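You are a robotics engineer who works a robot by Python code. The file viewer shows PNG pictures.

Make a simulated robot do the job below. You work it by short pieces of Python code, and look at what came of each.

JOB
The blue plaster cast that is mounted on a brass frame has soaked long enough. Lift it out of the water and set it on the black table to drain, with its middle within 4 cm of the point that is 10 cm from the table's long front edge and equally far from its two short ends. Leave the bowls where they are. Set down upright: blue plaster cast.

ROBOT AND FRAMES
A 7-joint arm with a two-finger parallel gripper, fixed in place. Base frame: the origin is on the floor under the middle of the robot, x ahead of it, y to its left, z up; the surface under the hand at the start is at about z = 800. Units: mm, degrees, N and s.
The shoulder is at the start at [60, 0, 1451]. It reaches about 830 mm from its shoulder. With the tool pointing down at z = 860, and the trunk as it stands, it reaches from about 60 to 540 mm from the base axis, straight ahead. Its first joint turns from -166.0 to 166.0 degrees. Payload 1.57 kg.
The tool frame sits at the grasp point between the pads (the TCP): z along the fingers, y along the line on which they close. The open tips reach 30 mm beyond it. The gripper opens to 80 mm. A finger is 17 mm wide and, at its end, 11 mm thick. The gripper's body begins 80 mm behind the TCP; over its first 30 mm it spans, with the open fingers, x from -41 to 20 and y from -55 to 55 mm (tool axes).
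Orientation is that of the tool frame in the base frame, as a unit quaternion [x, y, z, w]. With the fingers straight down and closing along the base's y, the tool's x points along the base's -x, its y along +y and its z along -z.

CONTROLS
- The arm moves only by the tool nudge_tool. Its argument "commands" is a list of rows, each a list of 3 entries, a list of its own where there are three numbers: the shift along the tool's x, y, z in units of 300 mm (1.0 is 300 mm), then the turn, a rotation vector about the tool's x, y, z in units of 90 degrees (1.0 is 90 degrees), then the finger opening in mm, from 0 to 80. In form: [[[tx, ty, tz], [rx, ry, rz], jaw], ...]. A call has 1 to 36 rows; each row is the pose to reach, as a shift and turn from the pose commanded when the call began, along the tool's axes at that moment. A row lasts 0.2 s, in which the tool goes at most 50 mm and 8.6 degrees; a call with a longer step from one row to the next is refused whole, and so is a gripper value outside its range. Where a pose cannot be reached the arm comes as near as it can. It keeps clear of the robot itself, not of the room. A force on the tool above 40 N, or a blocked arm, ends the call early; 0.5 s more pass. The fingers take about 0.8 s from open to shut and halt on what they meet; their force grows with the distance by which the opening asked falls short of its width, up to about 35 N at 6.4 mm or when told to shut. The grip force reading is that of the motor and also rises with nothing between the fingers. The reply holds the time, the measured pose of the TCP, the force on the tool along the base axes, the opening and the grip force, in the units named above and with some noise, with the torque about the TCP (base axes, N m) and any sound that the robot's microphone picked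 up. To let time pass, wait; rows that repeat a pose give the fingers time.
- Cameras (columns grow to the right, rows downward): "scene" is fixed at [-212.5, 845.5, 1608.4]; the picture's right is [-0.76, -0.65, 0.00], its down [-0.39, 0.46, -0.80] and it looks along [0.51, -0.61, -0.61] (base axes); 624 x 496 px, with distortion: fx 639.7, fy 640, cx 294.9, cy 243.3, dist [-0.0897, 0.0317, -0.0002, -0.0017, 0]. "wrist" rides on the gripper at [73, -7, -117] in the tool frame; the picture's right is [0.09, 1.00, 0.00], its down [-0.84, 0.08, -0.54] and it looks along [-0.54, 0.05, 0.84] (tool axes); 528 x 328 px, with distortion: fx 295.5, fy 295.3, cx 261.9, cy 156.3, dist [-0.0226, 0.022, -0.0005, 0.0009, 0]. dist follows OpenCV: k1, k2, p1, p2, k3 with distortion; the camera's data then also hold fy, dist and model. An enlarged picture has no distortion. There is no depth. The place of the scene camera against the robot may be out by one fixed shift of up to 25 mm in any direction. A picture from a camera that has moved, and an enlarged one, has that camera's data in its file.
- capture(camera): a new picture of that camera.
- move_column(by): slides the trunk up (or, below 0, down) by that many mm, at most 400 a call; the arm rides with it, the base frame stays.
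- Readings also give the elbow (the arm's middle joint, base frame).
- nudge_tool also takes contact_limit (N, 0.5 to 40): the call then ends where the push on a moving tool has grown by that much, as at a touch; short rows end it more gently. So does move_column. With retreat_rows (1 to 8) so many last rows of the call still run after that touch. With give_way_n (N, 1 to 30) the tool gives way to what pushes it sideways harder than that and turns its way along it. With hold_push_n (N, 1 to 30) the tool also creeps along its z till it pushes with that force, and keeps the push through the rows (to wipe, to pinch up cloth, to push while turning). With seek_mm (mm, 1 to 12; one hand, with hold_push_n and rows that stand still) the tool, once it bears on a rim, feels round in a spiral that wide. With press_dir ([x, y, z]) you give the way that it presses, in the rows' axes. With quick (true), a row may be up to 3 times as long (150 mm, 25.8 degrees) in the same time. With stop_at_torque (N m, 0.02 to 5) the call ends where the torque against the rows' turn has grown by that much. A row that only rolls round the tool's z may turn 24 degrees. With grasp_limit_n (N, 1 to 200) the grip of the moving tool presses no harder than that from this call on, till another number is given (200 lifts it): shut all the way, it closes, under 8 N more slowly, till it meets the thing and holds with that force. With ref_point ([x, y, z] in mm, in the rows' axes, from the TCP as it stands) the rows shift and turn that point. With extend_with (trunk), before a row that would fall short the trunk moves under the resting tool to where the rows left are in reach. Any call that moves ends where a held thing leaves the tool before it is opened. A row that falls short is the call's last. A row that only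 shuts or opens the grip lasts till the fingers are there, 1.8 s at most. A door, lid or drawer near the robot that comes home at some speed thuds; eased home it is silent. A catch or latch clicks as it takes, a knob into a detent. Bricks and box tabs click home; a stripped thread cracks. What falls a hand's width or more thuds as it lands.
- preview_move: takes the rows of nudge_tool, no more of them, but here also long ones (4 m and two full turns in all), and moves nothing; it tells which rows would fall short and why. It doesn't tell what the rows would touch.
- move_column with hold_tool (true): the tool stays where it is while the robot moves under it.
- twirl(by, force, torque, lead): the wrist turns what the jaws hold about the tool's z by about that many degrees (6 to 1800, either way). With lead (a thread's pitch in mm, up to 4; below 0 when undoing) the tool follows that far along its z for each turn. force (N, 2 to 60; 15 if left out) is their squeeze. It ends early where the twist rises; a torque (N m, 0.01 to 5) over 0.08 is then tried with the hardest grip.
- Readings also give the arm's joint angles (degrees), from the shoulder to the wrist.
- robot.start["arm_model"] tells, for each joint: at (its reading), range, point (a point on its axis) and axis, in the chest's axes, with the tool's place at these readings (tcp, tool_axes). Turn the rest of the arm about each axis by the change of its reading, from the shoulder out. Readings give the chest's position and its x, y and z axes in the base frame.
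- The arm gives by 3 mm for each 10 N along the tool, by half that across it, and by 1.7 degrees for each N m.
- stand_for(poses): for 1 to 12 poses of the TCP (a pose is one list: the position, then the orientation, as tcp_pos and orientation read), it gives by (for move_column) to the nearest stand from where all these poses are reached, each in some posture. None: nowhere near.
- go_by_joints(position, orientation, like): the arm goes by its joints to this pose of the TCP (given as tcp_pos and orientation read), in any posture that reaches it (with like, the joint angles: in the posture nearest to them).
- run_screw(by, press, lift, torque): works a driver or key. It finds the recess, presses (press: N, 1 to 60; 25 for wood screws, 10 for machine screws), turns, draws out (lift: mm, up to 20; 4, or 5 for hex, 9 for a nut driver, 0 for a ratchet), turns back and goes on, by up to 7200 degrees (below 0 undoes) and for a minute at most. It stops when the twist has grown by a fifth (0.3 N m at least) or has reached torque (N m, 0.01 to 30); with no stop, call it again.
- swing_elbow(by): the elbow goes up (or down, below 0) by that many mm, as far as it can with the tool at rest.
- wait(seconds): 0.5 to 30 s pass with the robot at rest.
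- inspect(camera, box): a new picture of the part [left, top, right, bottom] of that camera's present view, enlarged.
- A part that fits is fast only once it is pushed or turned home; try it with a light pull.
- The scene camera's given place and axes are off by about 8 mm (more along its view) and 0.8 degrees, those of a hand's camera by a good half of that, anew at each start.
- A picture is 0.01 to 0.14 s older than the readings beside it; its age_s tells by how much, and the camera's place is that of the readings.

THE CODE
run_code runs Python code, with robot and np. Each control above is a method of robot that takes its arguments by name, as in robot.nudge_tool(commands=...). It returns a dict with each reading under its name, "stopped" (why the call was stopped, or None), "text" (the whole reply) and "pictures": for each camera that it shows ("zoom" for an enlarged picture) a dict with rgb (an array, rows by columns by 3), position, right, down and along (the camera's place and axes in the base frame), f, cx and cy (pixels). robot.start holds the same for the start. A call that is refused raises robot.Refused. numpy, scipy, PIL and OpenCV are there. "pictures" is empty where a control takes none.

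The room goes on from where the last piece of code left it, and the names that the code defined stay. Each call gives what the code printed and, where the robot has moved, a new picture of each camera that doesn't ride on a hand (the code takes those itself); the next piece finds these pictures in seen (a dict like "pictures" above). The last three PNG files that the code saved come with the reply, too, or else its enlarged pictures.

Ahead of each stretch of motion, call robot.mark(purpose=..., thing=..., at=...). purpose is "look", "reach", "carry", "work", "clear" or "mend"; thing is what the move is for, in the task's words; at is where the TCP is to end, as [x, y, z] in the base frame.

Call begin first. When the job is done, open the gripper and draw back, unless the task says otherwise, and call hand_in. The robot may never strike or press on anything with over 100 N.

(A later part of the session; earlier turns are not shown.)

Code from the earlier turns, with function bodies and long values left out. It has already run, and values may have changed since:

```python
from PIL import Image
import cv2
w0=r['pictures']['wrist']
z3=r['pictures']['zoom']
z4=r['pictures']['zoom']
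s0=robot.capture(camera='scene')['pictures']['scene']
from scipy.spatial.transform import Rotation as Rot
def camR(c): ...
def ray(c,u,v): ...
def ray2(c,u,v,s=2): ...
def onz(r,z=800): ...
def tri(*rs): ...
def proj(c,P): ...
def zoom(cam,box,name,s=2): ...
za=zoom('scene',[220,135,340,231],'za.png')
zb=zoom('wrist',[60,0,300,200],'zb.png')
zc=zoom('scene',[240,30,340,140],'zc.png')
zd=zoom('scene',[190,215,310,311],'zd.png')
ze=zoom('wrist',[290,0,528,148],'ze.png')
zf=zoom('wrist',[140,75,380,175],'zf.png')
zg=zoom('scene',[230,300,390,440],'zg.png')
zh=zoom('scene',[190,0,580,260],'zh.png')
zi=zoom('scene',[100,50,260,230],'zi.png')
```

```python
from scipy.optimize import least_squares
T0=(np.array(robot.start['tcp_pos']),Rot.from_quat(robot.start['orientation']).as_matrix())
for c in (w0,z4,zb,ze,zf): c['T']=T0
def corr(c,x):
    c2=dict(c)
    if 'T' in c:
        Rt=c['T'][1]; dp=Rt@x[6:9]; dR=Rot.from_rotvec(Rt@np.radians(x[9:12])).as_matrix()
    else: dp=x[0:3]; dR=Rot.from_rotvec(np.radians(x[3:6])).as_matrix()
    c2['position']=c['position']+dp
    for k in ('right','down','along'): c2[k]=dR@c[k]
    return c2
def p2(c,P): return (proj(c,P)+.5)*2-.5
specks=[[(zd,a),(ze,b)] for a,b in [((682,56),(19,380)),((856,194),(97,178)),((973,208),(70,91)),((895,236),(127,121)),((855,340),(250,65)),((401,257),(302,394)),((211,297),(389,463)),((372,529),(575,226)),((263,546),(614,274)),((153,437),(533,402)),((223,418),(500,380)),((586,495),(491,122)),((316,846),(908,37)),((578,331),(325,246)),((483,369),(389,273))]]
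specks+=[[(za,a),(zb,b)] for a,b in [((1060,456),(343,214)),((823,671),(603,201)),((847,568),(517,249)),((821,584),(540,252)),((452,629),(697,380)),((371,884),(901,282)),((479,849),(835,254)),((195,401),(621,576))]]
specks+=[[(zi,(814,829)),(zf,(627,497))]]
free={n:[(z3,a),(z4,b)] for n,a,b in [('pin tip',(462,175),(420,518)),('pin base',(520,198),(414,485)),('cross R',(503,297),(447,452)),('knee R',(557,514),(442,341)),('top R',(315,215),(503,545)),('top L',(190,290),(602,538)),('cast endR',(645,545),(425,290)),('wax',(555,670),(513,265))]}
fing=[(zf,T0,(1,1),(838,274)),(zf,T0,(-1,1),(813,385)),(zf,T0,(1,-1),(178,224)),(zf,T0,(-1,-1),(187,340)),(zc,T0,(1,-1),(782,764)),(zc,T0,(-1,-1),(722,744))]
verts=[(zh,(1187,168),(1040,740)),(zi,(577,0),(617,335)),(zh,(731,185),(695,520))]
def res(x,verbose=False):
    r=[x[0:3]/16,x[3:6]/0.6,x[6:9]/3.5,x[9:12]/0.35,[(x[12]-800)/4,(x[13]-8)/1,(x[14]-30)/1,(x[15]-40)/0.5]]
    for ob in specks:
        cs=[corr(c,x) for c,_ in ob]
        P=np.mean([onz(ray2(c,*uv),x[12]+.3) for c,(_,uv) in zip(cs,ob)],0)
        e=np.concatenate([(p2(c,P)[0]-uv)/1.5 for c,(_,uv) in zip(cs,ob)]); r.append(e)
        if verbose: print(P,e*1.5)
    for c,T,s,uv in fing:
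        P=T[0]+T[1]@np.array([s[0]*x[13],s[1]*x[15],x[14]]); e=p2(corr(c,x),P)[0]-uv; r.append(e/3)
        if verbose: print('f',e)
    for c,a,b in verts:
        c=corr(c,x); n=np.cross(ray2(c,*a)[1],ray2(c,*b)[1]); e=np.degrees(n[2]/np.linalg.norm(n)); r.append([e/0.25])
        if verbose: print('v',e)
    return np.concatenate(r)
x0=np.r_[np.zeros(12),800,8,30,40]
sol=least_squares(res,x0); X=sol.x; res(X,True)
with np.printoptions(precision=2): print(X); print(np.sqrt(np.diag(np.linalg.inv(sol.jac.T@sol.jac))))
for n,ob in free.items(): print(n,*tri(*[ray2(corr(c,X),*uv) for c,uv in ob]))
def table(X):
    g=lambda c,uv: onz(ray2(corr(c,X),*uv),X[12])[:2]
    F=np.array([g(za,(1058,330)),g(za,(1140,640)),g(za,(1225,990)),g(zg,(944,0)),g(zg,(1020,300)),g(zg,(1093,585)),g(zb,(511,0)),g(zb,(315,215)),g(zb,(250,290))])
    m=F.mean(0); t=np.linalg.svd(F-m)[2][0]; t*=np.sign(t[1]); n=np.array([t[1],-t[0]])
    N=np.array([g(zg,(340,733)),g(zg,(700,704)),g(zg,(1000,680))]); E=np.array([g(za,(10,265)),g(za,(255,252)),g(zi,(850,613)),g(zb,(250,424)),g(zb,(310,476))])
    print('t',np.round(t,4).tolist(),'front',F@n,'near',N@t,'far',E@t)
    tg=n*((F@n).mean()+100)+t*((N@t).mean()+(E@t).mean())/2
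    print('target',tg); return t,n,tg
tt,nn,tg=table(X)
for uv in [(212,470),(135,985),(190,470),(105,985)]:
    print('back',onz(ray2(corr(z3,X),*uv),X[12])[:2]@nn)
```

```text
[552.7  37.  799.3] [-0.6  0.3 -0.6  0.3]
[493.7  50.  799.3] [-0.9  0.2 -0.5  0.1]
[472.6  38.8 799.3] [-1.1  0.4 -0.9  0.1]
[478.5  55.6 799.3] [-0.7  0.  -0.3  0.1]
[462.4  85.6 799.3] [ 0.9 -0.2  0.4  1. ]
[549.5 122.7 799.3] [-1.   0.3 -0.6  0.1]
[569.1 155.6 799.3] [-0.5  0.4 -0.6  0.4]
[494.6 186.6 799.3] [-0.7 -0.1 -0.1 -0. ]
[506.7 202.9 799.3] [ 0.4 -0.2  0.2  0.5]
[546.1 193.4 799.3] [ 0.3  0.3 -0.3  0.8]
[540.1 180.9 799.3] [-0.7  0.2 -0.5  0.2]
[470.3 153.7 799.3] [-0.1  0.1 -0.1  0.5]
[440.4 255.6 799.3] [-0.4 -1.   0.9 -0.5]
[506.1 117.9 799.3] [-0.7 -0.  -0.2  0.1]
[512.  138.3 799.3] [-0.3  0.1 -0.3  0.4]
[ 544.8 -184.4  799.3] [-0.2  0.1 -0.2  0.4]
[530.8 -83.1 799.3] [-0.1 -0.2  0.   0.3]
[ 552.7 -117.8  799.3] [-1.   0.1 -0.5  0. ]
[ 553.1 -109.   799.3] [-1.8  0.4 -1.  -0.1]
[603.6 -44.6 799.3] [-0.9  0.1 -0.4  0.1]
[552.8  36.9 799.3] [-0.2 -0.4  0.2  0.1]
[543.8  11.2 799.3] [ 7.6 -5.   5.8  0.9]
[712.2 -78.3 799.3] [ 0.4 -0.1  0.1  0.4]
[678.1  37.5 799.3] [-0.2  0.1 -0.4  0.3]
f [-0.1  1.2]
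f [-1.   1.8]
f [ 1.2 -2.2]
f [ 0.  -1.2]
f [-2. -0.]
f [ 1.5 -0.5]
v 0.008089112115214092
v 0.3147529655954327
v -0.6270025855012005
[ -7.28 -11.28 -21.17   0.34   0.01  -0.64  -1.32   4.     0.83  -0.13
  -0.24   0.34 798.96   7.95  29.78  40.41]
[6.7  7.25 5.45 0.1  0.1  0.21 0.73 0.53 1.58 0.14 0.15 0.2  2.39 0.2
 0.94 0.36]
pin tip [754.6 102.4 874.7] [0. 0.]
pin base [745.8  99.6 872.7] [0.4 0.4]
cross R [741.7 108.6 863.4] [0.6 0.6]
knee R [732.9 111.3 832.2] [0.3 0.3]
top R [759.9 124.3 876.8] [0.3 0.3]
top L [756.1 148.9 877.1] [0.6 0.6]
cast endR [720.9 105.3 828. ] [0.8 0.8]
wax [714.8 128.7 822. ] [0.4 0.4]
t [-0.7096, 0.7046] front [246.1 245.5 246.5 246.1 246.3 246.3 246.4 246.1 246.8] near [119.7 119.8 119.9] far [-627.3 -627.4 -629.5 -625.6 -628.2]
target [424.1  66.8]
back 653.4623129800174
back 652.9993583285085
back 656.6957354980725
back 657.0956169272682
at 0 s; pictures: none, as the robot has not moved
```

```python
specks.pop(21); verts.pop(2)
sol=least_squares(res,X); X=sol.x
with np.printoptions(precision=2): print(X); print(np.sqrt(np.diag(np.linalg.inv(sol.jac.T@sol.jac))))
pts={n:tri(*[ray2(corr(c,X),*uv) for c,uv in ob])[0] for n,ob in free.items()}
for n in pts: print(n,pts[n])
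tt,nn,tg=table(X)
c3=corr(z3,X); c4=corr(z4,X)
for n,uv,m in [('cross L',(287,458),'cross R'),('knee L',(380,655),'knee R'),('pin tip L',(158,400),'pin tip'),('pin base L',(213,437),'pin base'),('cast endL',(447,697),'cast endR')]:
    P=onz(ray2(c3,*uv),pts[m][2]); d=P-pts[m]; print(n,P,np.linalg.norm(d),np.degrees(np.arctan2(-d[0],d[1])))
rim=[(c3,uv) for uv in [(219,560),(260,473),(560,313),(680,304),(850,325),(980,390),(1033,490),(1000,595),(850,690),(600,745),(400,725),(260,640)]]+[(c4,uv) for uv in [(312,310),(345,392),(430,447),(335,240),(400,170),(500,123)]]
f=lambda p:[np.linalg.norm(onz(ray2(c,*uv),p[2])[:2]-p[:2])-p[3] for c,uv in rim]
s=least_squares(f,[700,130,860,60]); print('bowl',s.x,s.fun); bowl=s.x
for uv in [(410,100),(365,180),(400,400),(455,670),(580,650),(470,215)]:
    o,d=ray2(corr(zi,X),*uv)
    print(uv,[o+d*(k-o[:2]@nn)/(d[:2]@nn) for k in (640,660)])
for uv in [(305,410)]: print(onz(ray2(c4,*uv),805))
zj=zoom('scene',[140,166,186,204],'zj.png')
zk=zoom('wrist',[305,170,375,250],'zk.png')
zl=zoom('wrist',[230,180,400,290],'zl.png')
```

```text
[ -5.21 -11.55 -21.23   0.31   0.11  -0.67  -1.52   3.72   0.35  -0.22
  -0.08   0.32 799.75   7.96  29.87  40.5 ]
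[6.72 7.25 5.45 0.1  0.1  0.21 0.73 0.54 1.58 0.14 0.16 0.2  2.39 0.2
 0.94 0.36]
pin tip [753.6 102.6 874.8]
pin base [744.8  99.7 872.8]
cross R [740.6 108.8 863.5]
knee R [731.8 111.5 832.5]
top R [758.8 124.5 876.9]
top L [755.1 149.  877.1]
cast endR [719.7 105.5 828.2]
wax [713.7 128.9 822.3]
t [-0.7094, 0.7048] front [246.1 245.5 246.5 246.1 246.3 246.2 246.3 246.  246.8] near [119.7 119.7 119.7] far [-625.  -625.3 -627.2 -623.7 -626.3]
target [423.4  67.4]
cross L [730.9 155.3 863.5] 47.533502248918666 11.782437827581001
knee L [723.2 150.9 832.5] 40.316729472711465 12.262178096407201
pin tip L [740.7 167.5 874.8] 66.1486983009811 11.227668196848231
pin base L [730.5 166.9 872.8] 68.66175890752281 11.977799168820445
cast endL [713.4 148.1 828.2] 43.06365678620011 8.388820188671783
bowl [698.1 124.8 852.1  54.9] [ 0.3 -1.1  0.6  0.1 -0.2 -0.4 -0.3  1.3  0.2  0.2  0.3 -0.7  0.4  0.
  0.9 -0.6 -0.7 -0.2]
(410, 100) [array([ 866.1,   41.6, 1061.7]), array([ 973.6,  -36.9, 1009.7])]
(365, 180) [array([ 772.8,  134.4, 1085.2]), array([ 870.9,   65.1, 1035.4])]
(400, 400) [array([ 770.2,  137. , 1001.1]), array([868.1,  67.9, 943. ])]
(455, 670) [array([786.2, 121.1, 872. ]), array([885.7,  50.4, 801.2])]
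(580, 650) [array([1068.7, -159.6,  645.8]), array([1196.2, -258. ,  552.5])]
(470, 215) [array([949.4, -41.1, 962.8]), array([1065.1, -127.8,  900.9])]
[787.   87.2 805. ]
at 0 s; pictures: zj.png, zk.png, zl.png
```

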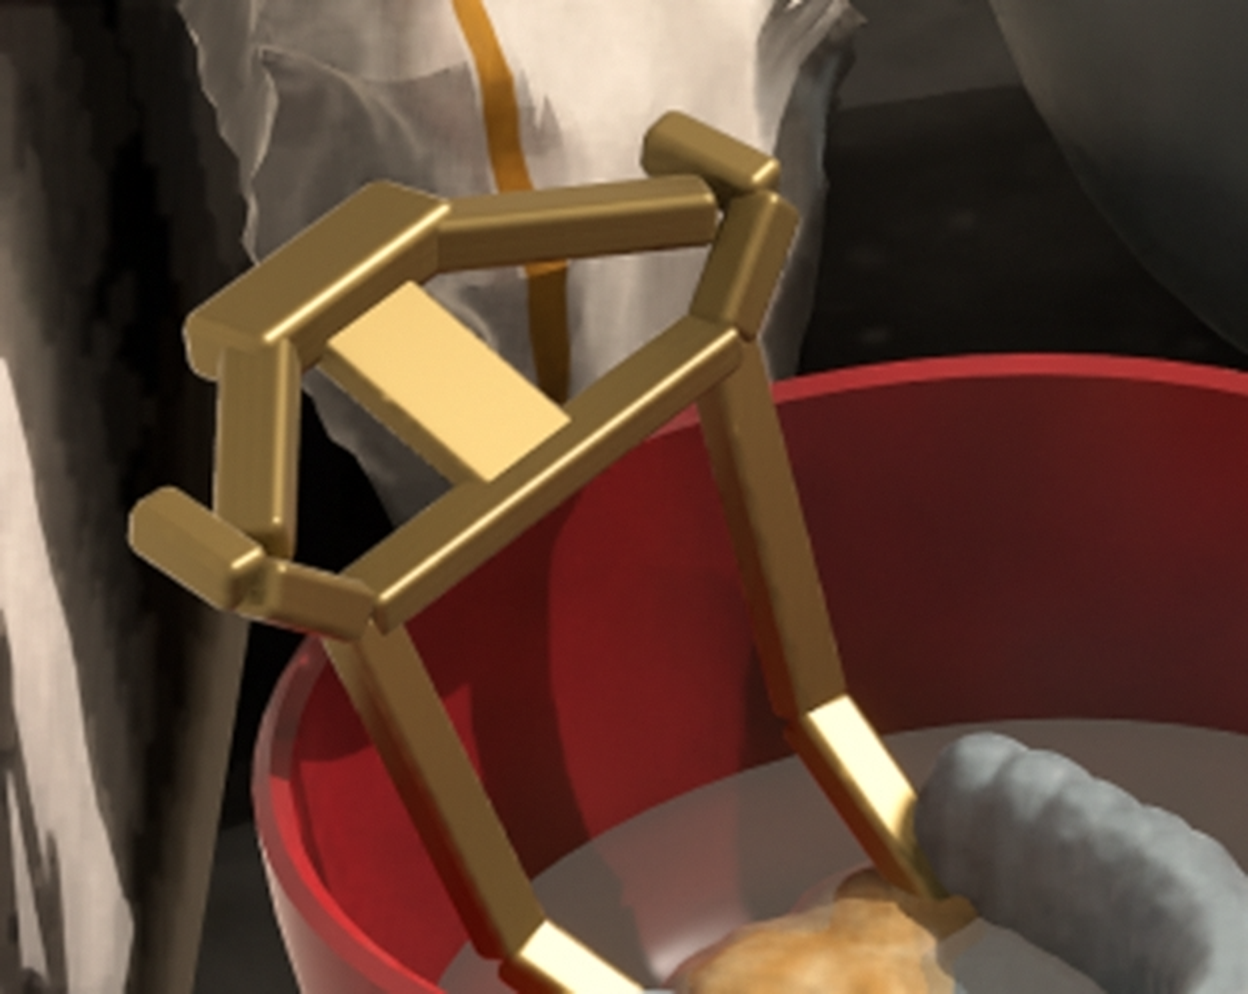

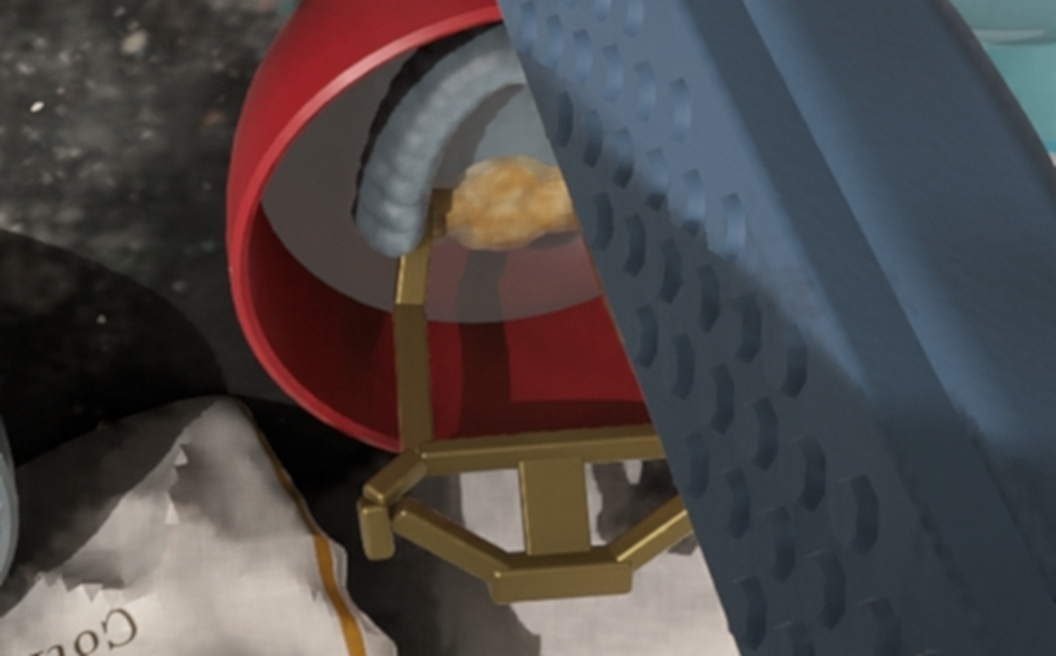

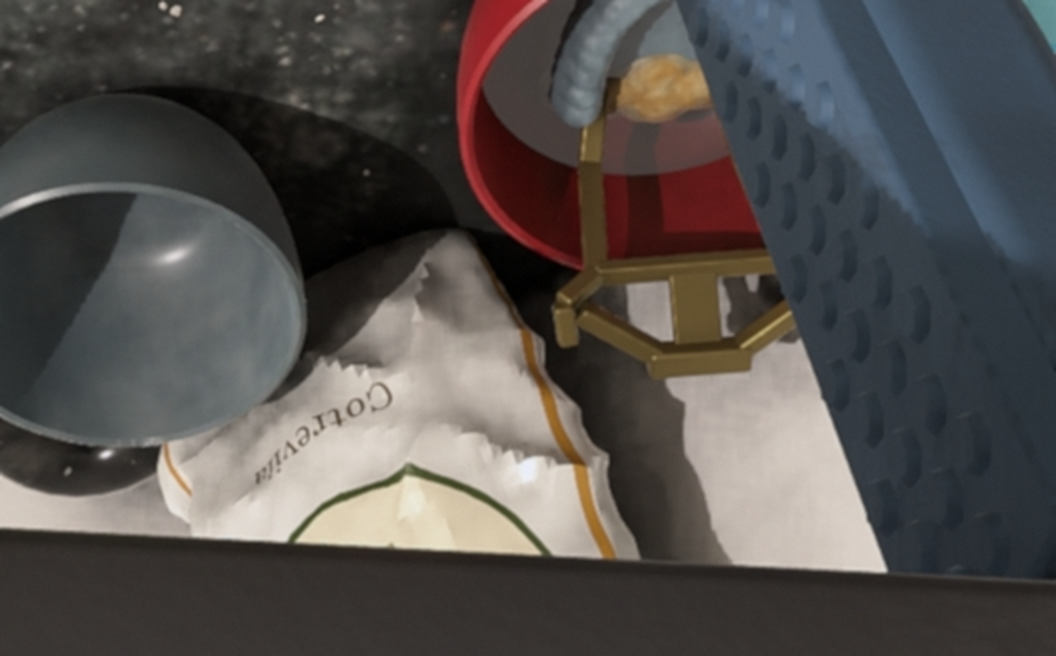

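```python
def Rtool(az,th):
    a,t=np.radians([az,th]); u=np.array([np.cos(a),np.sin(a),0]); v=np.array([-np.sin(a),np.cos(a),0])
    z=np.sin(t)*u-np.cos(t)*np.array([0,0,1.]); x=-v
    return np.c_[x,np.cross(z,x),z]
def pose7(p,R): return list(map(float,p))+list(map(float,Rot.from_matrix(R).as_quat()))
def rows_from(T,poses):
    return [[(T[1].T@(p-T[0])/300).tolist(),(Rot.from_matrix(T[1].T@R).as_rotvec(degrees=True)/90).tolist(),float(j)] for p,R,j in poses]
G=np.array([746.6,134.4,870.3]); Rg=Rtool(11.5,34)
Pg=G-22*Rg[:,2]; Ppre=Pg-60*Rg[:,2]
Rp=Rtool(11.5,20); Pp=np.array([450,73,880.])
print(Pg,Ppre)
print(robot.stand_for(poses=[pose7(Ppre,Rg),pose7(Pg,Rg),pose7(Pg+[0,0,70],Rg),pose7(Pp,Rp),pose7(Pp+[0,0,70],Rp)])['text'])
print(robot.stand_for(poses=[pose7(Pg+[10,2,-5],Rg)])['text'])
print(robot.preview_move(commands=rows_from(T0,[(Ppre,Rg,44),(Pg,Rg,44)]))['text'])
```

```text
[734.5 131.9 888.5] [701.7 125.3 938.3]
by: -300.0
by: -400.0
would fall short: row 1, 2 (row 1: the arm is stretched; short by 22.0 mm and 8.0 degrees; the last pose is in reach with the trunk moved by -200.0 mm; with extend_with the robot looks for a place from which the rows are in reach)
at 0 s; pictures: scene
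```

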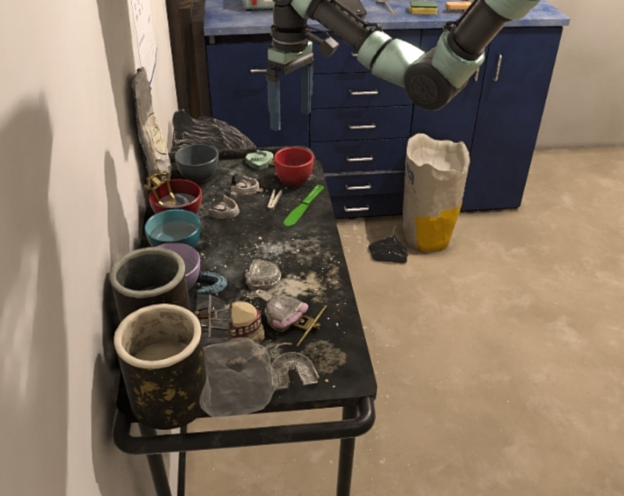

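```python
from scipy.spatial.transform import Slerp
def ease(n,a=0.25):
    t=(np.arange(n*20)+.5)/(n*20); v=np.minimum(1,np.minimum(t,1-t)/a); s=np.cumsum(v); return (s/s[-1])[19::20]
def line(Ta,Tb,ja,jb,n):
    sl=Slerp([0,1],Rot.from_matrix([Ta[1],Tb[1]]))
    return [(Ta[0]+(Tb[0]-Ta[0])*s,sl(min(s,1)).as_matrix(),ja+(jb-ja)*s) for s in ease(n)]
def Tof(r): return (np.array(r['tcp_pos'],float),Rot.from_quat(r['orientation']).as_matrix())
T1=(Pg-105*Rg[:,2],Rg)
rows=rows_from(T0,line(T0,T1,80,44,18))
pv=robot.preview_move(commands=rows); print(pv['text'])
if 'would fall short: row' not in pv['text']:
    robot.mark(purpose='reach',thing='blue plaster cast on its brass frame',at=T1[0].tolist())
    r=robot.nudge_tool(commands=rows); print(r['text'])
    w1=robot.capture(camera='wrist')['pictures']['wrist']; w1['T']=Tof(r)
    Image.fromarray(w1['rgb']).resize((1056,656),Image.LANCZOS).save('w1.png')
```

```text
every row is in reach
clock: 4.0
tcp_pos: [677.3, 120.5, 975.6]
orientation: [0.741, -0.605, 0.184, -0.225]
contact_force: [0.5, -1.0, 0.2]
ft_torque: [0.0, -0.02, 0.02]
grip_width: 43.9
gripper_force: 0.1
joint angles: [4.9, 42.3, -39.9, 43.4, 18.1, -46.3, -76.0]
elbow: [281.7, 0.3, 1245.6]
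joints allow a turn about the tool's z of: [280.0, -130.0]
trunk travel left (down, up): [-826.0, 164.0]
chest position: [0.2, 0.2, 1450.7]
chest axes: [[1.0, 0.0, 0.0], [0.0, 1.0, -0.0001], [0.0, 0.0001, 1.0]]
at 4 s; pictures: scene, w1.png
```

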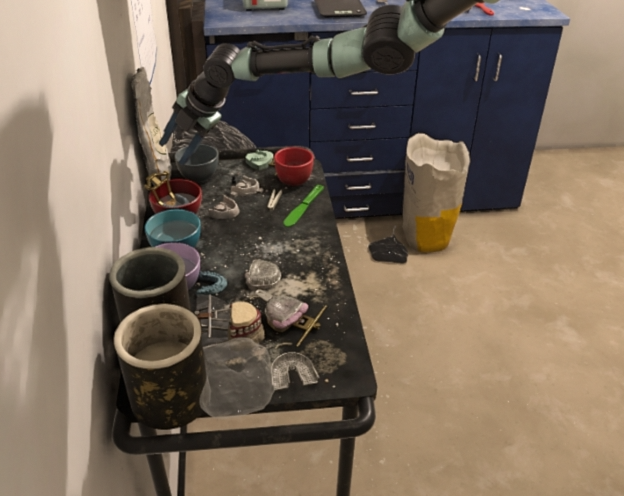

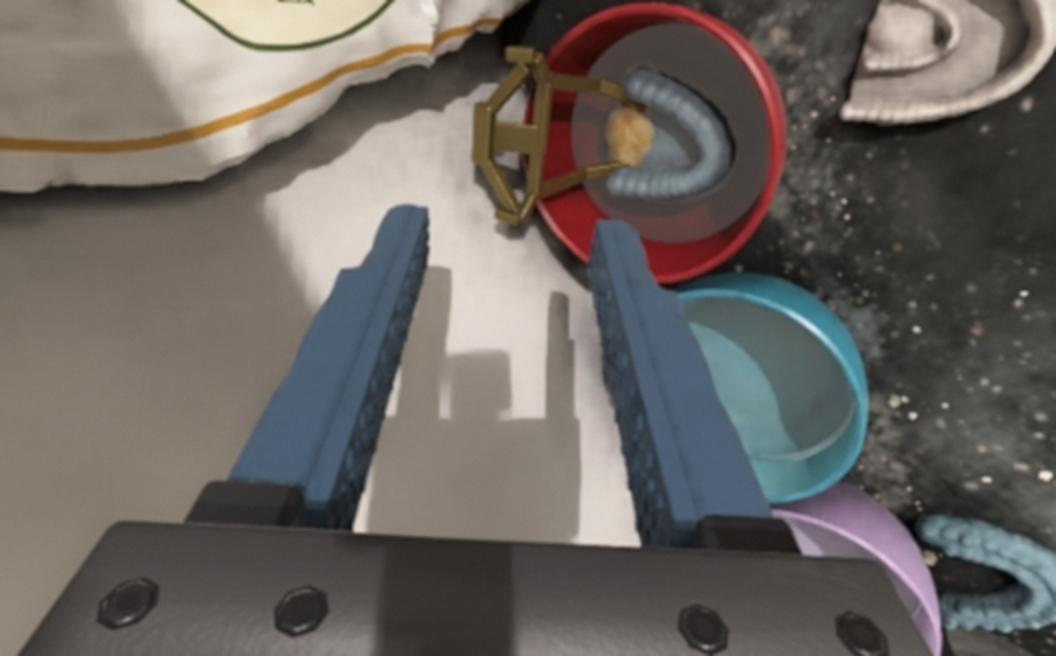

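```python
Tm1=Tof(r)
y1=zoom('wrist',[225,0,400,140],'y1.png'); y1['T']=Tm1
y2=zoom('wrist',[360,0,528,260],'y2.png'); y2['T']=Tm1
y3=zoom('scene',[100,85,260,255],'y3.png')
```

```text
at 4 s; pictures: y1.png, y2.png, y3.png
```

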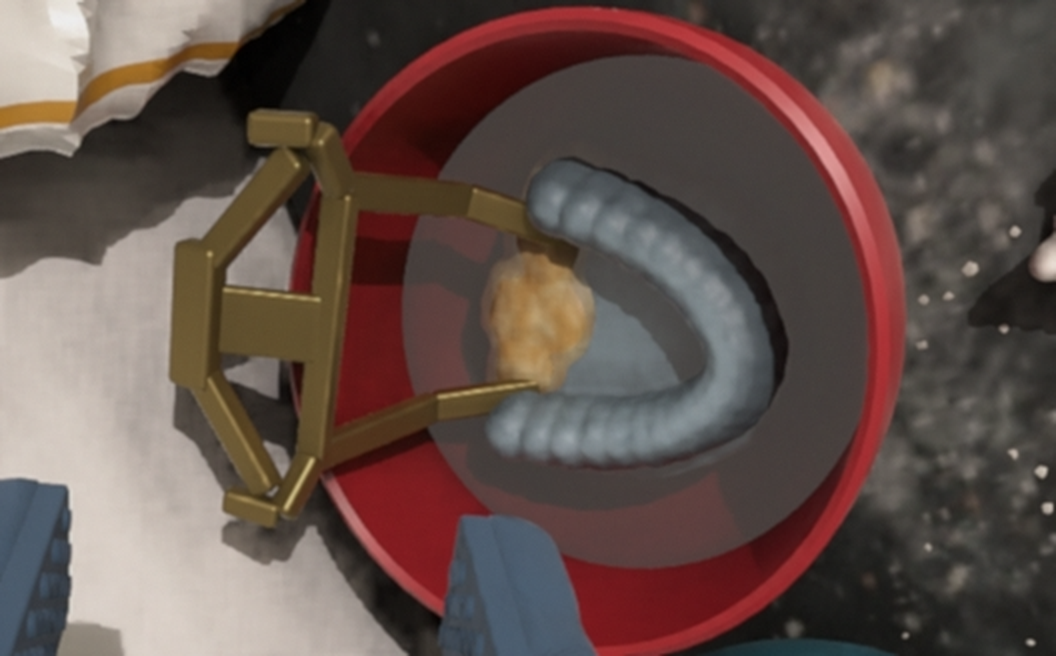

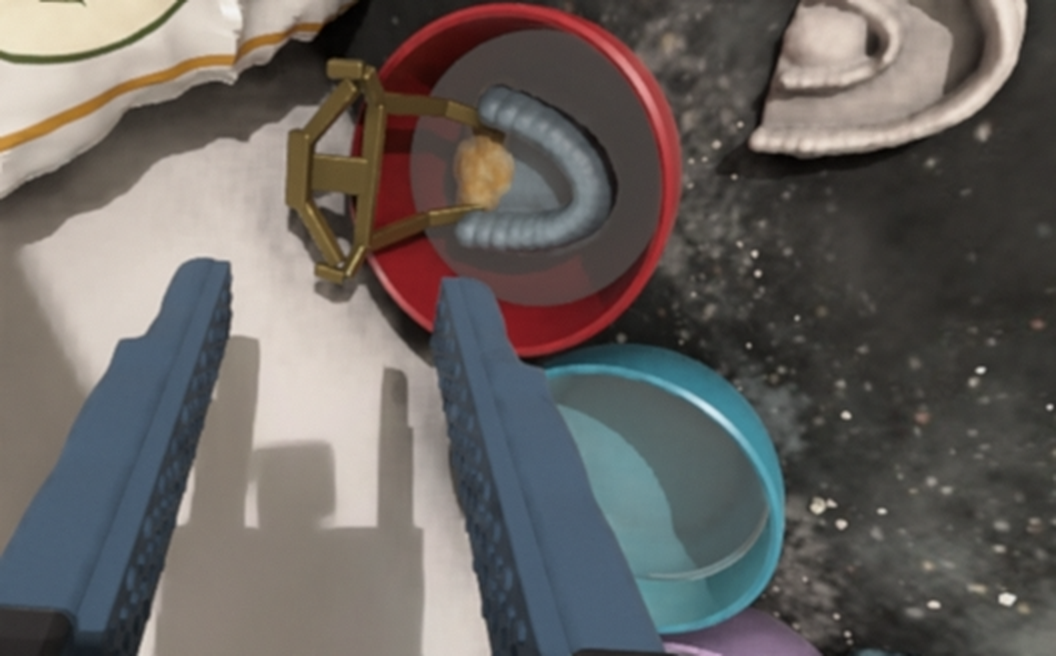

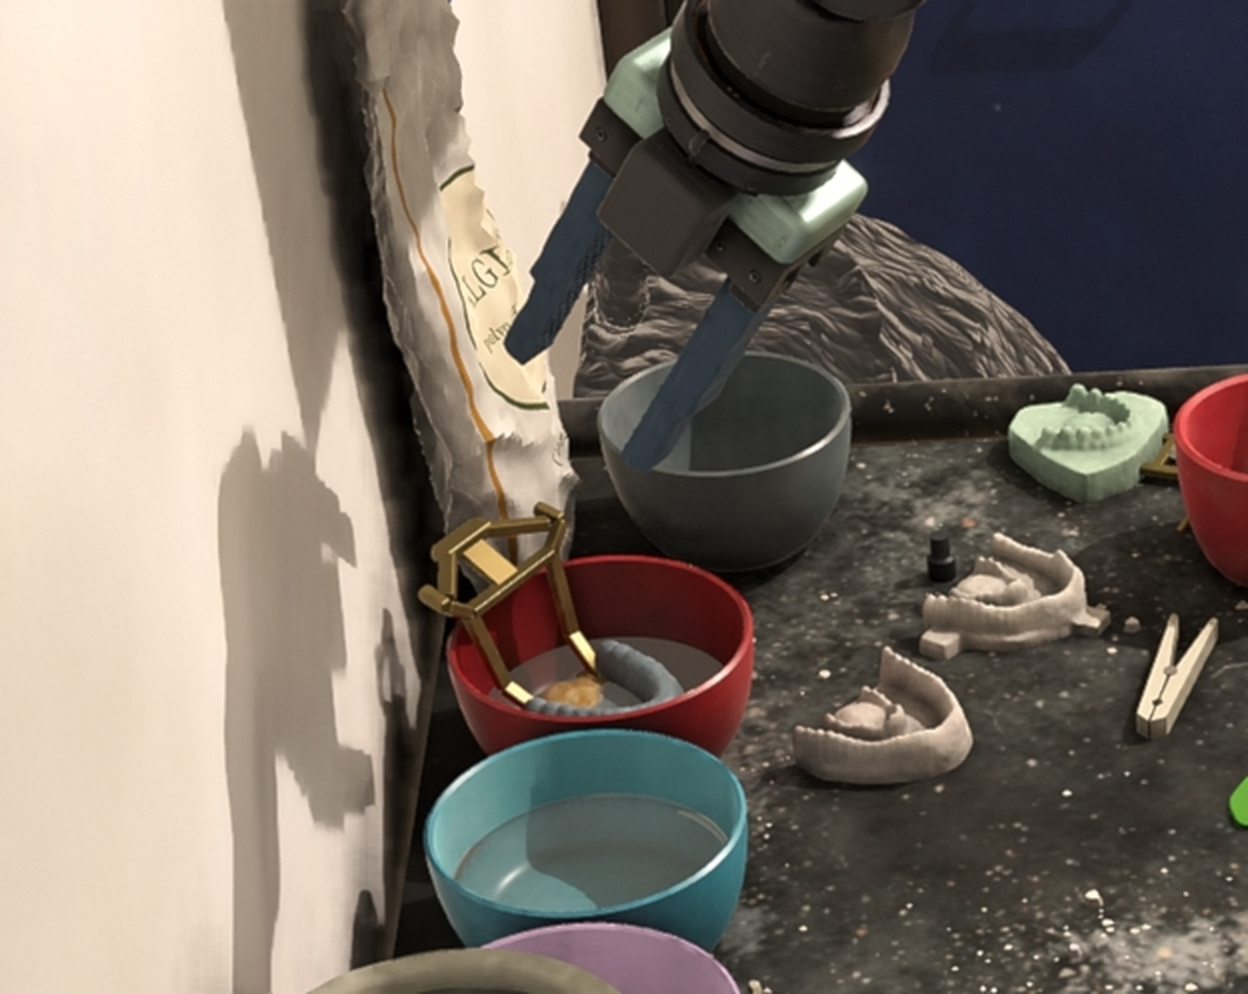

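```python
y4=zoom('wrist',[230,18,330,118],'y4.png'); y4['T']=Tm1
y5=zoom('scene',[140,100,230,172],'y5.png')
y6=zoom('scene',[185,180,285,275],'y6.png')
```

```text
at 4 s; pictures: y4.png, y5.png, y6.png
```

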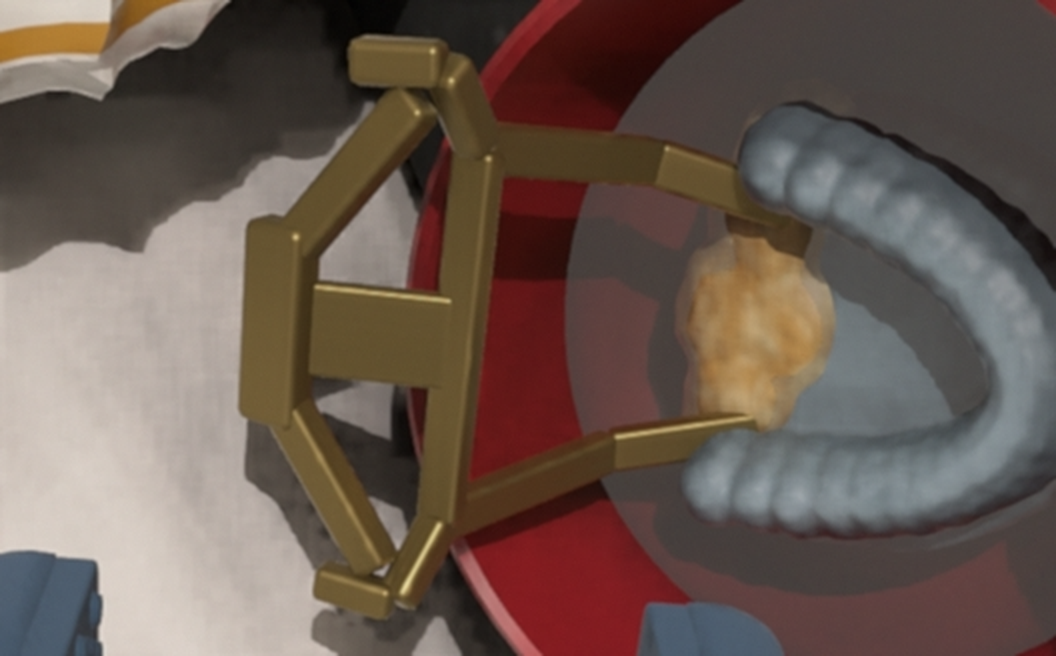

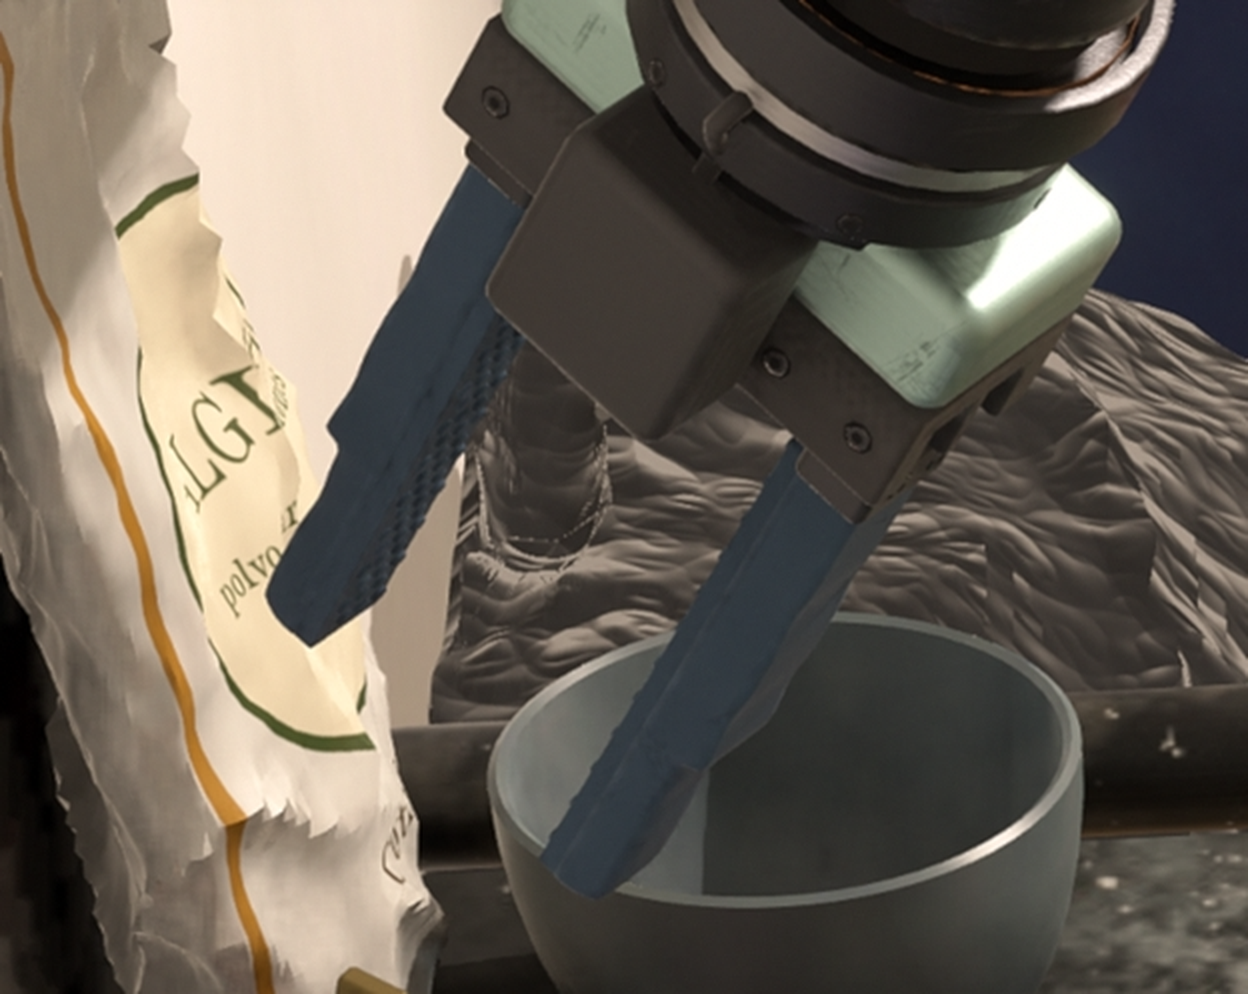

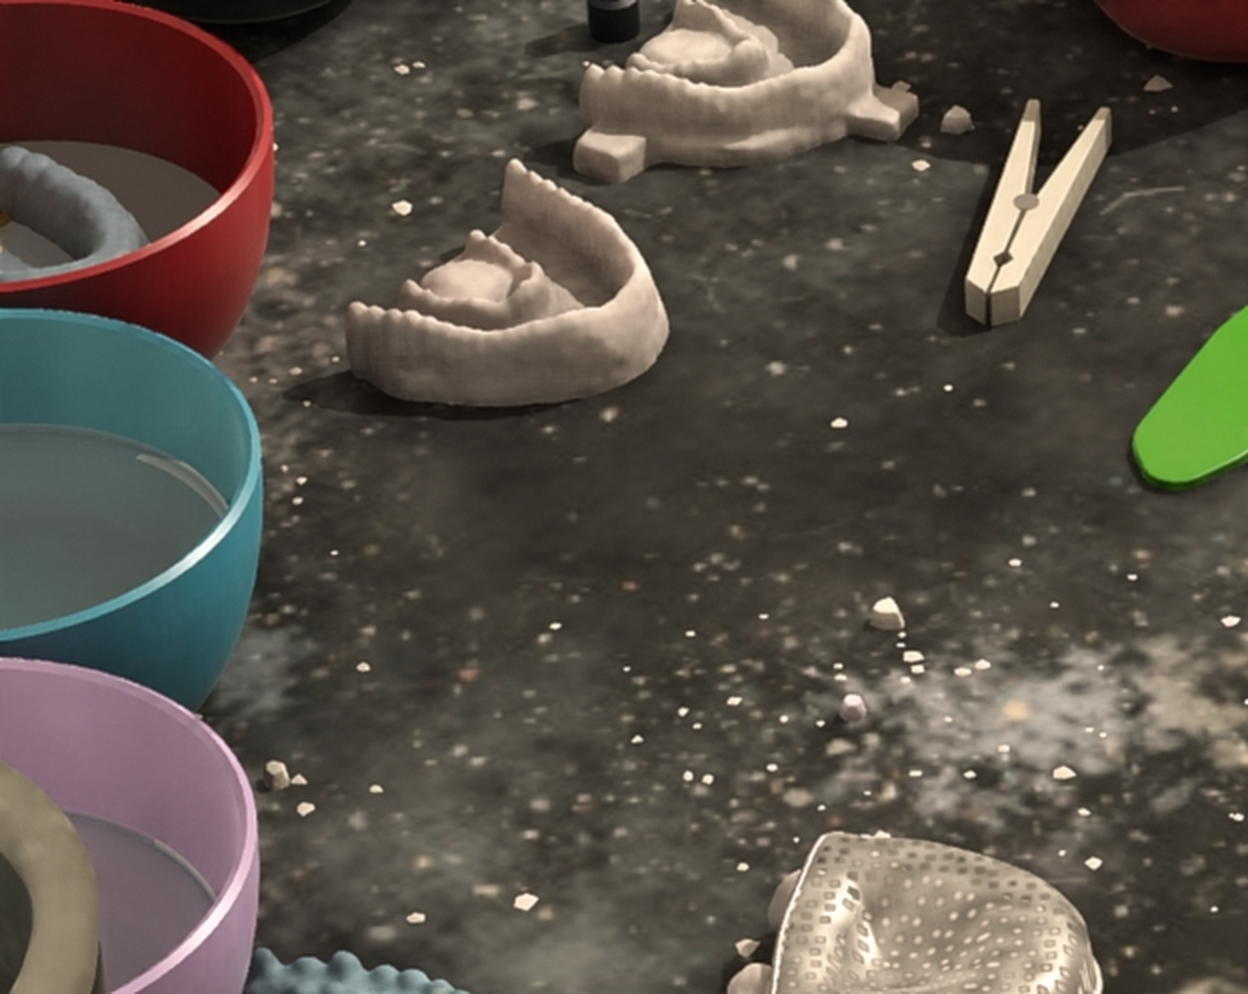

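```python
for i,uv in zip(range(5,11),[(981,370),(846,414),(1007,599),(934,604),(841,524),(883,511)]): specks[i].append((y2,uv))
specks+=[[(y2,a),(y6,b)] for a,b in [((754,254),(301,481)),((757,273),(297,500)),((801,315),(334,553))]]
fr={'topR':[(zj,(444,204)),(y4,(297,236)),(zk,(497,573))],
'topL':[(zj,(268,338)),(y4,(287,422)),(zk,(627,564))],
'crossR':[(zj,(734,333)),(y4,(490,160)),(zk,(424,455))],
'crossL':[(zj,(381,601)),(y4,(452,520))],
'kneeRo':[(zj,(845,695)),(y4,(667,145)),(zk,(398,303))],
'kneeRi':[(zj,(808,713)),(y4,(658,181)),(zk,(423,303))],
'kneeLi':[(zj,(548,922)),(y4,(614,436))],
'kneeLo':[(zj,(513,958)),(y4,(615,470))]}
fing2=[(y5,Tm1,(-1,-1),(311,646)),(y5,Tm1,(-1,1),(540,855)),(y4,Tm1,(1,-1),(97,561)),(y4,Tm1,(1,1),(646,604))]
def res2(x,verbose=False):
    r=[res(x,verbose)]
    for n,ob in fr.items():
        cs=[corr(c,x) for c,_ in ob]; P=tri(*[ray2(c,*uv) for c,(_,uv) in zip(cs,ob)])[0]
        e=np.concatenate([(p2(c,P)[0]-uv) for c,(_,uv) in zip(cs,ob)]); r.append(e/3)
        if verbose: print(n,P,e)
    for c,T,s,uv in fing2:
        P=T[0]+T[1]@np.array([s[0]*x[13],s[1]*(x[15]-18),x[14]]); e=p2(corr(c,x),P)[0]-uv; r.append(e/3)
        if verbose: print('f2',e)
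    return np.concatenate(r)
sol=least_squares(res2,X,loss='soft_l1'); X=sol.x; res2(X,True)
with np.printoptions(precision=2): print(X); print(np.sqrt(np.diag(np.linalg.inv(sol.jac.T@sol.jac))))
tt,nn,tg=table(X)
def T3(*ob): return tri(*[ray2(corr(c,X),*uv) for c,uv in ob])
for n,ob in {'topRback':[(zj,(383,183)),(y4,(249,225)),(zk,(497,601))],'topLback':[(zj,(190,324)),(y4,(242,412)),(zk,(629,592))],
 'pinRtip':[(zj,(660,128)),(y4,(352,62))],'pinRbase':[(zj,(762,175)),(y4,(437,64))],'pinLtip':[(zj,(150,503)),(y4,(317,583))],'pinLbase':[(zj,(248,560)),(y4,(385,600))],
 'toothR':[(z3,(652,540)),(y1,(553,200)),(zk,(388,228))],'toothL':[(z3,(452,692)),(y1,(506,435))],'wax':[(z3,(555,665)),(y1,(540,315)),(zk,(515,203))],
 'sh1':[(y3,(355,565)),(y2,(259,342))],'sh1b':[(y3,(348,515)),(y2,(228,337))],'sh2':[(y3,(372,805)),(y2,(406,378))],'sh2b':[(y3,(366,755)),(y2,(386,368))]}.items():
    P,e=T3(*ob); print(n,P,e,P[:2]@nn)
```

```text
[550.   39.3 798.2] [ 0.1 -0.9  0.9 -0. ]
[491.3  53.  798.2] [-1.  -0.2 -0.2 -0.2]
[470.   41.9 798.2] [-1.6  0.4 -1.  -0.3]
[476.3  58.7 798.2] [-1.  -0.  -0.4 -0.2]
[460.6  89.1 798.2] [ 0.6  0.3 -0.1  1.2]
[548.4 125.8 798.2] [ 0.2 -0.2  1.3  0.   0.2 -1. ]
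[568.7 158.6 798.2] [ 1.1 -0.8  1.   0.9  0.7  0. ]
[494.4 191.1 798.2] [-0.2  2.3  0.8 -0.2 -0.4 -2.3]
[507.  207.3 798.2] [ 1.   1.3  0.5  0.8 -0.2 -1.2]
[546.3 197.1 798.2] [ 1.4  0.6  1.   1.1  0.3 -0.9]
[539.9 184.5 798.2] [ 1.1  0.6  0.7 -0.  -0.9 -1.1]
[469.8 157.9 798.2] [ 0.1  1.1 -1.1  1.4]
[441.5 261.5 798.2] [-1.1  3.1 -3.3  2. ]
[505.  121.2 798.2] [-0.1 -0.2  0.1  0.3]
[511.3 141.7 798.2] [0.5 0.  0.1 0.8]
[ 537.9 -182.3  798.2] [-3.6  0.2 -1.8 -1.2]
[526.  -81.  798.2] [-1.7 -0.8 -0.1 -0.8]
[ 547.1 -115.8  798.2] [-2.7 -0.4 -0.8 -1.1]
[ 547.6 -107.   798.2] [-3.3 -0.2 -1.2 -1.2]
[599.1 -42.9 798.2] [-0.1 -1.2  0.8 -0.3]
[550.1  39.1 798.2] [ 0.6 -1.6  1.2 -0.2]
[706.  -77.3 798.2] [ 3.4 -1.4  1.9  0.8]
[674.7  38.7 798.2] [ 1.8 -1.1  2.9  0.6]
[622.1 122.9 798.2] [ 0.8  1.4 -0.6 -1.9]
[618.  128.1 798.2] [ 0.7  1.  -0.7 -1.5]
[599.3 135.4 798.2] [-1.6  2.2  3.  -2.5]
f [ 1.4 -4. ]
f [ 2.  -0.7]
f [-0.4  3.7]
f [-0.1  7. ]
f [-2.8  2.3]
f [-0.2  1.2]
v -0.6605058006716356
v 0.008262963139486669
topR [757.6 123.8 874.8] [ 3.2  4.1  0.7 -1.5  1.7  3.3]
topL [753.1 146.8 875.1] [ 1.9  1.3  0.1 -2.4  2.4  1.4]
crossR [740.6 109.6 862.3] [-0.7 -0.3  1.2 -0.5  0.5  0.9]
crossL [732.5 155.2 862.3] [ 1.   0.2 -1.   0.2]
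kneeRo [733.  109.3 829.4] [-1.3 -1.8 -0.8  2.5 -1.5 -0.8]
kneeRi [732.4 113.9 830.1] [-0.1 -0.5 -0.9  3.  -1.8  0.1]
kneeLi [726.7 148.4 829.8] [-3.1 -2.2  1.7 -0.3]
kneeLo [725.3 153.3 829.4] [-0.7 -0.9  0.2  0. ]
f2 [0.7 1.3]
f2 [-0.8 -0.5]
f2 [-2.3  5.7]
f2 [-4.4 -2.7]
[  6.31   9.32  -0.6    0.57   0.78  -1.61  -3.14   3.12   0.02  -0.78
   0.57   1.1  797.88   8.08  29.94  40.6 ]
[1.37 1.48 1.75 0.08 0.06 0.09 0.46 0.39 1.07 0.1  0.1  0.08 0.76 0.23
 0.77 0.18]
t [-0.7011, 0.7131] front [248.  247.6 248.8 248.8 249.2 249.3 250.  249.7 250.5] near [128.9 129.  129.1] far [-615.1 -615.6 -617.3 -614.2 -616.8]
target [419.6  71.2]
topRback [764.2 125.  875.2] [0.1 0.4 0.5] 632.5677736197969
topLback [760.5 149.  874.7] [0.1 0.3 0.3] 646.7298931013752
pinRtip [755.9 102.5 873.2] [0.2 0.2] 610.8118286822478
pinRbase [746.5  99.6 870.6] [0.1 0.1] 602.1315133274736
pinLtip [744.2 167.6 873.2] [0.2 0.2] 648.1512383270779
pinLbase [734.7 166.  870.9] [0.1 0.1] 640.2474665642891
toothR [718.8 106.  826.8] [1.3 0.  1.4] 586.8414624317742
toothL [711.6 150.3 828.4] [0.7 0.7] 612.7924574813846
wax [715.5 129.6 820.2] [0.3 1.3 1.4] 601.032442411101
sh1 [748.  192.2 894. ] [0.3 0.3] 668.1878593182512
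sh1b [753.  186.7 908.8] [2.1 2.1] 667.8514672196546
sh2 [716.3 225.4 821.8] [0.2 0.2] 668.7889435694739
sh2b [723.2 217.8 835.3] [1.9 1.9] 668.373031239387
at 4 s; pictures: none, as the robot has not moved
```

```python
def corr(c,x):
    c2=dict(c); x=np.r_[x,np.zeros(24-len(x))]
    if 'T' in c:
        pt,Rt=c['T']; dR=Rot.from_rotvec(Rt@np.radians(x[9:12])).as_matrix(); pos=c['position']+Rt@x[6:9]
        if c['T'] is T0:
            E=Rot.from_rotvec(np.radians(x[19:22])).as_matrix(); pos=pt+x[16:19]+E@(pos-pt); dR=E@dR
        k=1+x[22]/100
    else: pos=c['position']+x[0:3]; dR=Rot.from_rotvec(np.radians(x[3:6])).as_matrix(); k=1+x[23]/100
    c2['position']=pos; c2['f']=c['f']*k
    if 'fy' in c: c2['fy']=c['fy']*k
    for kk in ('right','down','along'): c2[kk]=dR@c[kk]
    return c2
for c in (w0,z4,zb,ze,zf): c['T']=T0
zk['T']=T0; zl['T']=T0
fing0=list(fing); fing=[]
def res3(x,verbose=False):
    r=[res2(x,verbose),x[16:19]/0.7,x[19:22]/0.15,x[22:24]/0.2]
    E=Rot.from_rotvec(np.radians(x[19:22])).as_matrix()
    for c,T,s,uv in fing0:
        P=T[0]+x[16:19]+E@T[1]@np.array([s[0]*x[13],s[1]*x[15],x[14]]); e=p2(corr(c,x),P)[0]-uv; r.append(e/3)
        if verbose: print('f',e)
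    return np.concatenate(r)
sol=least_squares(res3,np.r_[X[:16],np.zeros(8)],loss='soft_l1',f_scale=2); X=sol.x; res3(X,True)
with np.printoptions(precision=2): print(X); print(np.sqrt(np.diag(np.linalg.inv(sol.jac.T@sol.jac))))
tt,nn,tg=table(X)
more={'topRback':[(zj,(383,183)),(y4,(249,225)),(zk,(497,601))],'topLback':[(zj,(190,324)),(y4,(242,412)),(zk,(629,592))],
 'pinRtip':[(zj,(660,128)),(y4,(352,62))],'pinRbase':[(zj,(762,175)),(y4,(437,64))],'pinLtip':[(zj,(150,503)),(y4,(317,583))],'pinLbase':[(zj,(248,560)),(y4,(385,600))],
 'toothR':[(z3,(652,540)),(y1,(553,200)),(zk,(388,228))],'toothL':[(z3,(452,692)),(y1,(506,435))],'wax':[(z3,(555,665)),(y1,(540,315)),(zk,(515,203))],
 'sh1':[(y3,(355,565)),(y2,(259,342))],'sh2':[(y3,(372,805)),(y2,(406,378))]}
pts={}
for n,ob in {**fr,**more}.items():
    P,e=T3(*ob); pts[n]=P; print(n,P,e,round(P[:2]@nn,1),'tool',Tm1[1].T@(P-Tm1[0]))
```

```text
[552.7  37.7 798.4] [-0.2  0.  -0.2  0.4]
[493.5  50.7 798.4] [-0.6 -0.  -0.2  0.2]
[472.3  39.5 798.4] [-0.8  0.2 -0.6  0.2]
[478.3  56.3 798.4] [-0.5 -0.2 -0.   0.1]
[462.   86.5 798.4] [ 1.1 -0.3  0.6  1.1]
[549.5 123.9 798.4] [-0.4  0.1 -0.3  0.  -0.4 -0. ]
[569.3 157.  798.4] [-0.1 -0.  -0.5  0.6  0.1  0.3]
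[494.2 188.1 798.4] [-0.5  0.3  0.4 -0.3 -0.1 -0.7]
[506.5 204.5 798.4] [ 0.5 -0.3  0.2  0.6  0.1  0. ]
[546.  195.  798.4] [ 0.3  0.4  0.1  0.8  0.2 -0.4]
[539.9 182.3 798.4] [ 0.3  0.3 -0.3 -0.2 -1.  -0.3]
[469.9 155.  798.4] [ 0.1  0.1 -0.1  0.6]
[439.8 257.5 798.4] [-0.6 -0.6  0.5 -0.3]
[506.  119.  798.4] [-0.4 -0.2  0.   0.1]
[511.9 139.5 798.4] [-0.   0.  -0.1  0.5]
[ 544.9 -184.7  798.4] [-0.  -0.  -0.1  0.4]
[530.8 -83.  798.4] [ 0.1 -0.4  0.3  0.3]
[ 552.8 -117.8  798.4] [-0.7 -0.1 -0.2  0.1]
[ 553.2 -108.9  798.4] [-1.5  0.2 -0.8 -0.1]
[603.9 -44.2 798.4] [-0.3 -0.2 -0.   0.2]
[552.9  37.6 798.4] [ 0.2 -0.6  0.5  0.1]
[712.9 -77.8 798.4] [ 1.3 -0.3  0.5  0.6]
[678.7  38.4 798.4] [ 0.2 -0.1  0.2  0.5]
[623.4 121.8 798.4] [ 0.4 -0.1 -0.8 -0.3]
[619.3 127.  798.4] [ 0.4 -0.4 -0.9  0. ]
[600.3 133.9 798.4] [-1.8  1.3  2.9 -1.4]
v -0.031428444406259165
v 0.306195012873316
topR [757.6 125.1 876.7] [ 2.2  2.  -0.9 -0.1  0.6  1.2]
topL [752.7 148.1 877. ] [ 0.2 -0.3 -0.3 -0.3  0.5  0.2]
crossR [741.1 110.5 864.1] [-0.6 -1.3 -0.2 -0.7  0.7 -0.4]
crossL [732.1 156.  863.9] [ 0.4 -0.2 -0.5  0.2]
kneeRo [733.8 110.  831.2] [-0.1 -1.6 -1.3  0.5 -0.  -0.9]
kneeRi [733.1 114.6 831.8] [ 0.9 -0.1 -1.2  1.2 -0.4  0. ]
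kneeLi [726.7 149.1 831.6] [-3.5 -2.4  2.  -0.3]
kneeLo [725.1 154.  831.1] [-1.3 -1.2  0.6 -0. ]
f2 [0.5 0.1]
f2 [-1.5  0.2]
f2 [-0.3  0. ]
f2 [-2.7  0.5]
f [2.  0.6]
f [1.  1.4]
f [ 1.6 -2.4]
f [ 0.4 -1.1]
f [-1.4 -0.1]
f [ 2.1 -0.8]
[-11.71  -7.01 -16.12   0.38   0.07  -0.59  -1.41   3.63  -0.06  -0.21
  -0.11   0.35 798.14   7.99  29.67  40.69   0.11   0.05   0.26   0.01
  -0.04   0.07  -0.02   0.03]
[3.84 4.13 2.99 0.08 0.09 0.16 0.57 0.45 1.13 0.13 0.16 0.14 1.14 0.17
 0.89 0.19 0.65 0.62 0.49 0.12 0.13 0.08 0.18 0.2 ]
t [-0.7105, 0.7037] front [245.4 244.8 245.7 245.4 245.5 245.5 245.6 245.3 246. ] near [122.  122.1 122.2] far [-628.2 -628.3 -630.4 -626.5 -629.1]
target [423.   67.3]
topR [757.6 125.1 876.7] [0.3 0.1 0.2] 622.0 tool [ 11.5 -11.1 126.4]
topL [752.7 148.1 877. ] [0.1 0.1 0.1] 634.9 tool [-12.  -11.1 126.1]
crossR [741.1 110.5 864.1] [0.  0.1 0.1] 600.1 tool [ 22.5  11.7 126.4]
crossL [732.1 156.  863.9] [0.1 0.1] 626.1 tool [-23.9  11.6 126.7]
kneeRo [733.8 110.  831.2] [0.1 0.2 0.2] 594.6 tool [ 21.5  36.1 149.7]
kneeRi [733.1 114.6 831.8] [0.2 0.2 0.1] 597.3 tool [ 16.9  35.6 149.2]
kneeLi [726.7 149.1 831.6] [0.3 0.3] 617.3 tool [-18.2  35.2 149.7]
kneeLo [725.1 154.  831.1] [0.1 0.1] 619.7 tool [-23.3  35.9 149.9]
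topRback [764.2 126.5 877.3] [0.2 0.2 0. ] 627.6 tool [ 11.5 -17.  129.7]
topLback [760.  150.4 876.7] [0.1 0.1 0.2] 641.7 tool [-12.8 -17.3 130.6]
pinRtip [756.3 103.7 874.9] [0.1 0.1] 605.9 tool [ 32.2  -5.5 124.9]
pinRbase [747.  100.7 872.3] [0.2 0.2] 597.2 tool [ 33.3   4.  121.7]
pinLtip [743.5 168.5 874.8] [0. 0.] 642.9 tool [-33.8  -5.8 125.2]
pinLbase [734.  166.8 872.4] [0. 0.] 635.1 tool [-34.    3.5 121.8]
toothR [719.7 106.4 828.3] [1.5 0.3 1.5] 582.1 tool [ 22.2  49.8 144. ]
toothL [711.6 150.8 830. ] [0.7 0.7] 607.9 tool [-22.9  48.1 143. ]
wax [715.9 130.  821.7] [0.5 1.1 1.2] 596.2 tool [ -1.7  52.6 150. ]
sh1 [746.7 193.2 895.5] [0.1 0.1] 662.8 tool [-57.4 -24.1 112.4]
sh2 [715.  225.8 823.5] [0. 0.] 663.5 tool [-95.7  36.4 158.6]
at 4 s; pictures: none, as the robot has not moved
```

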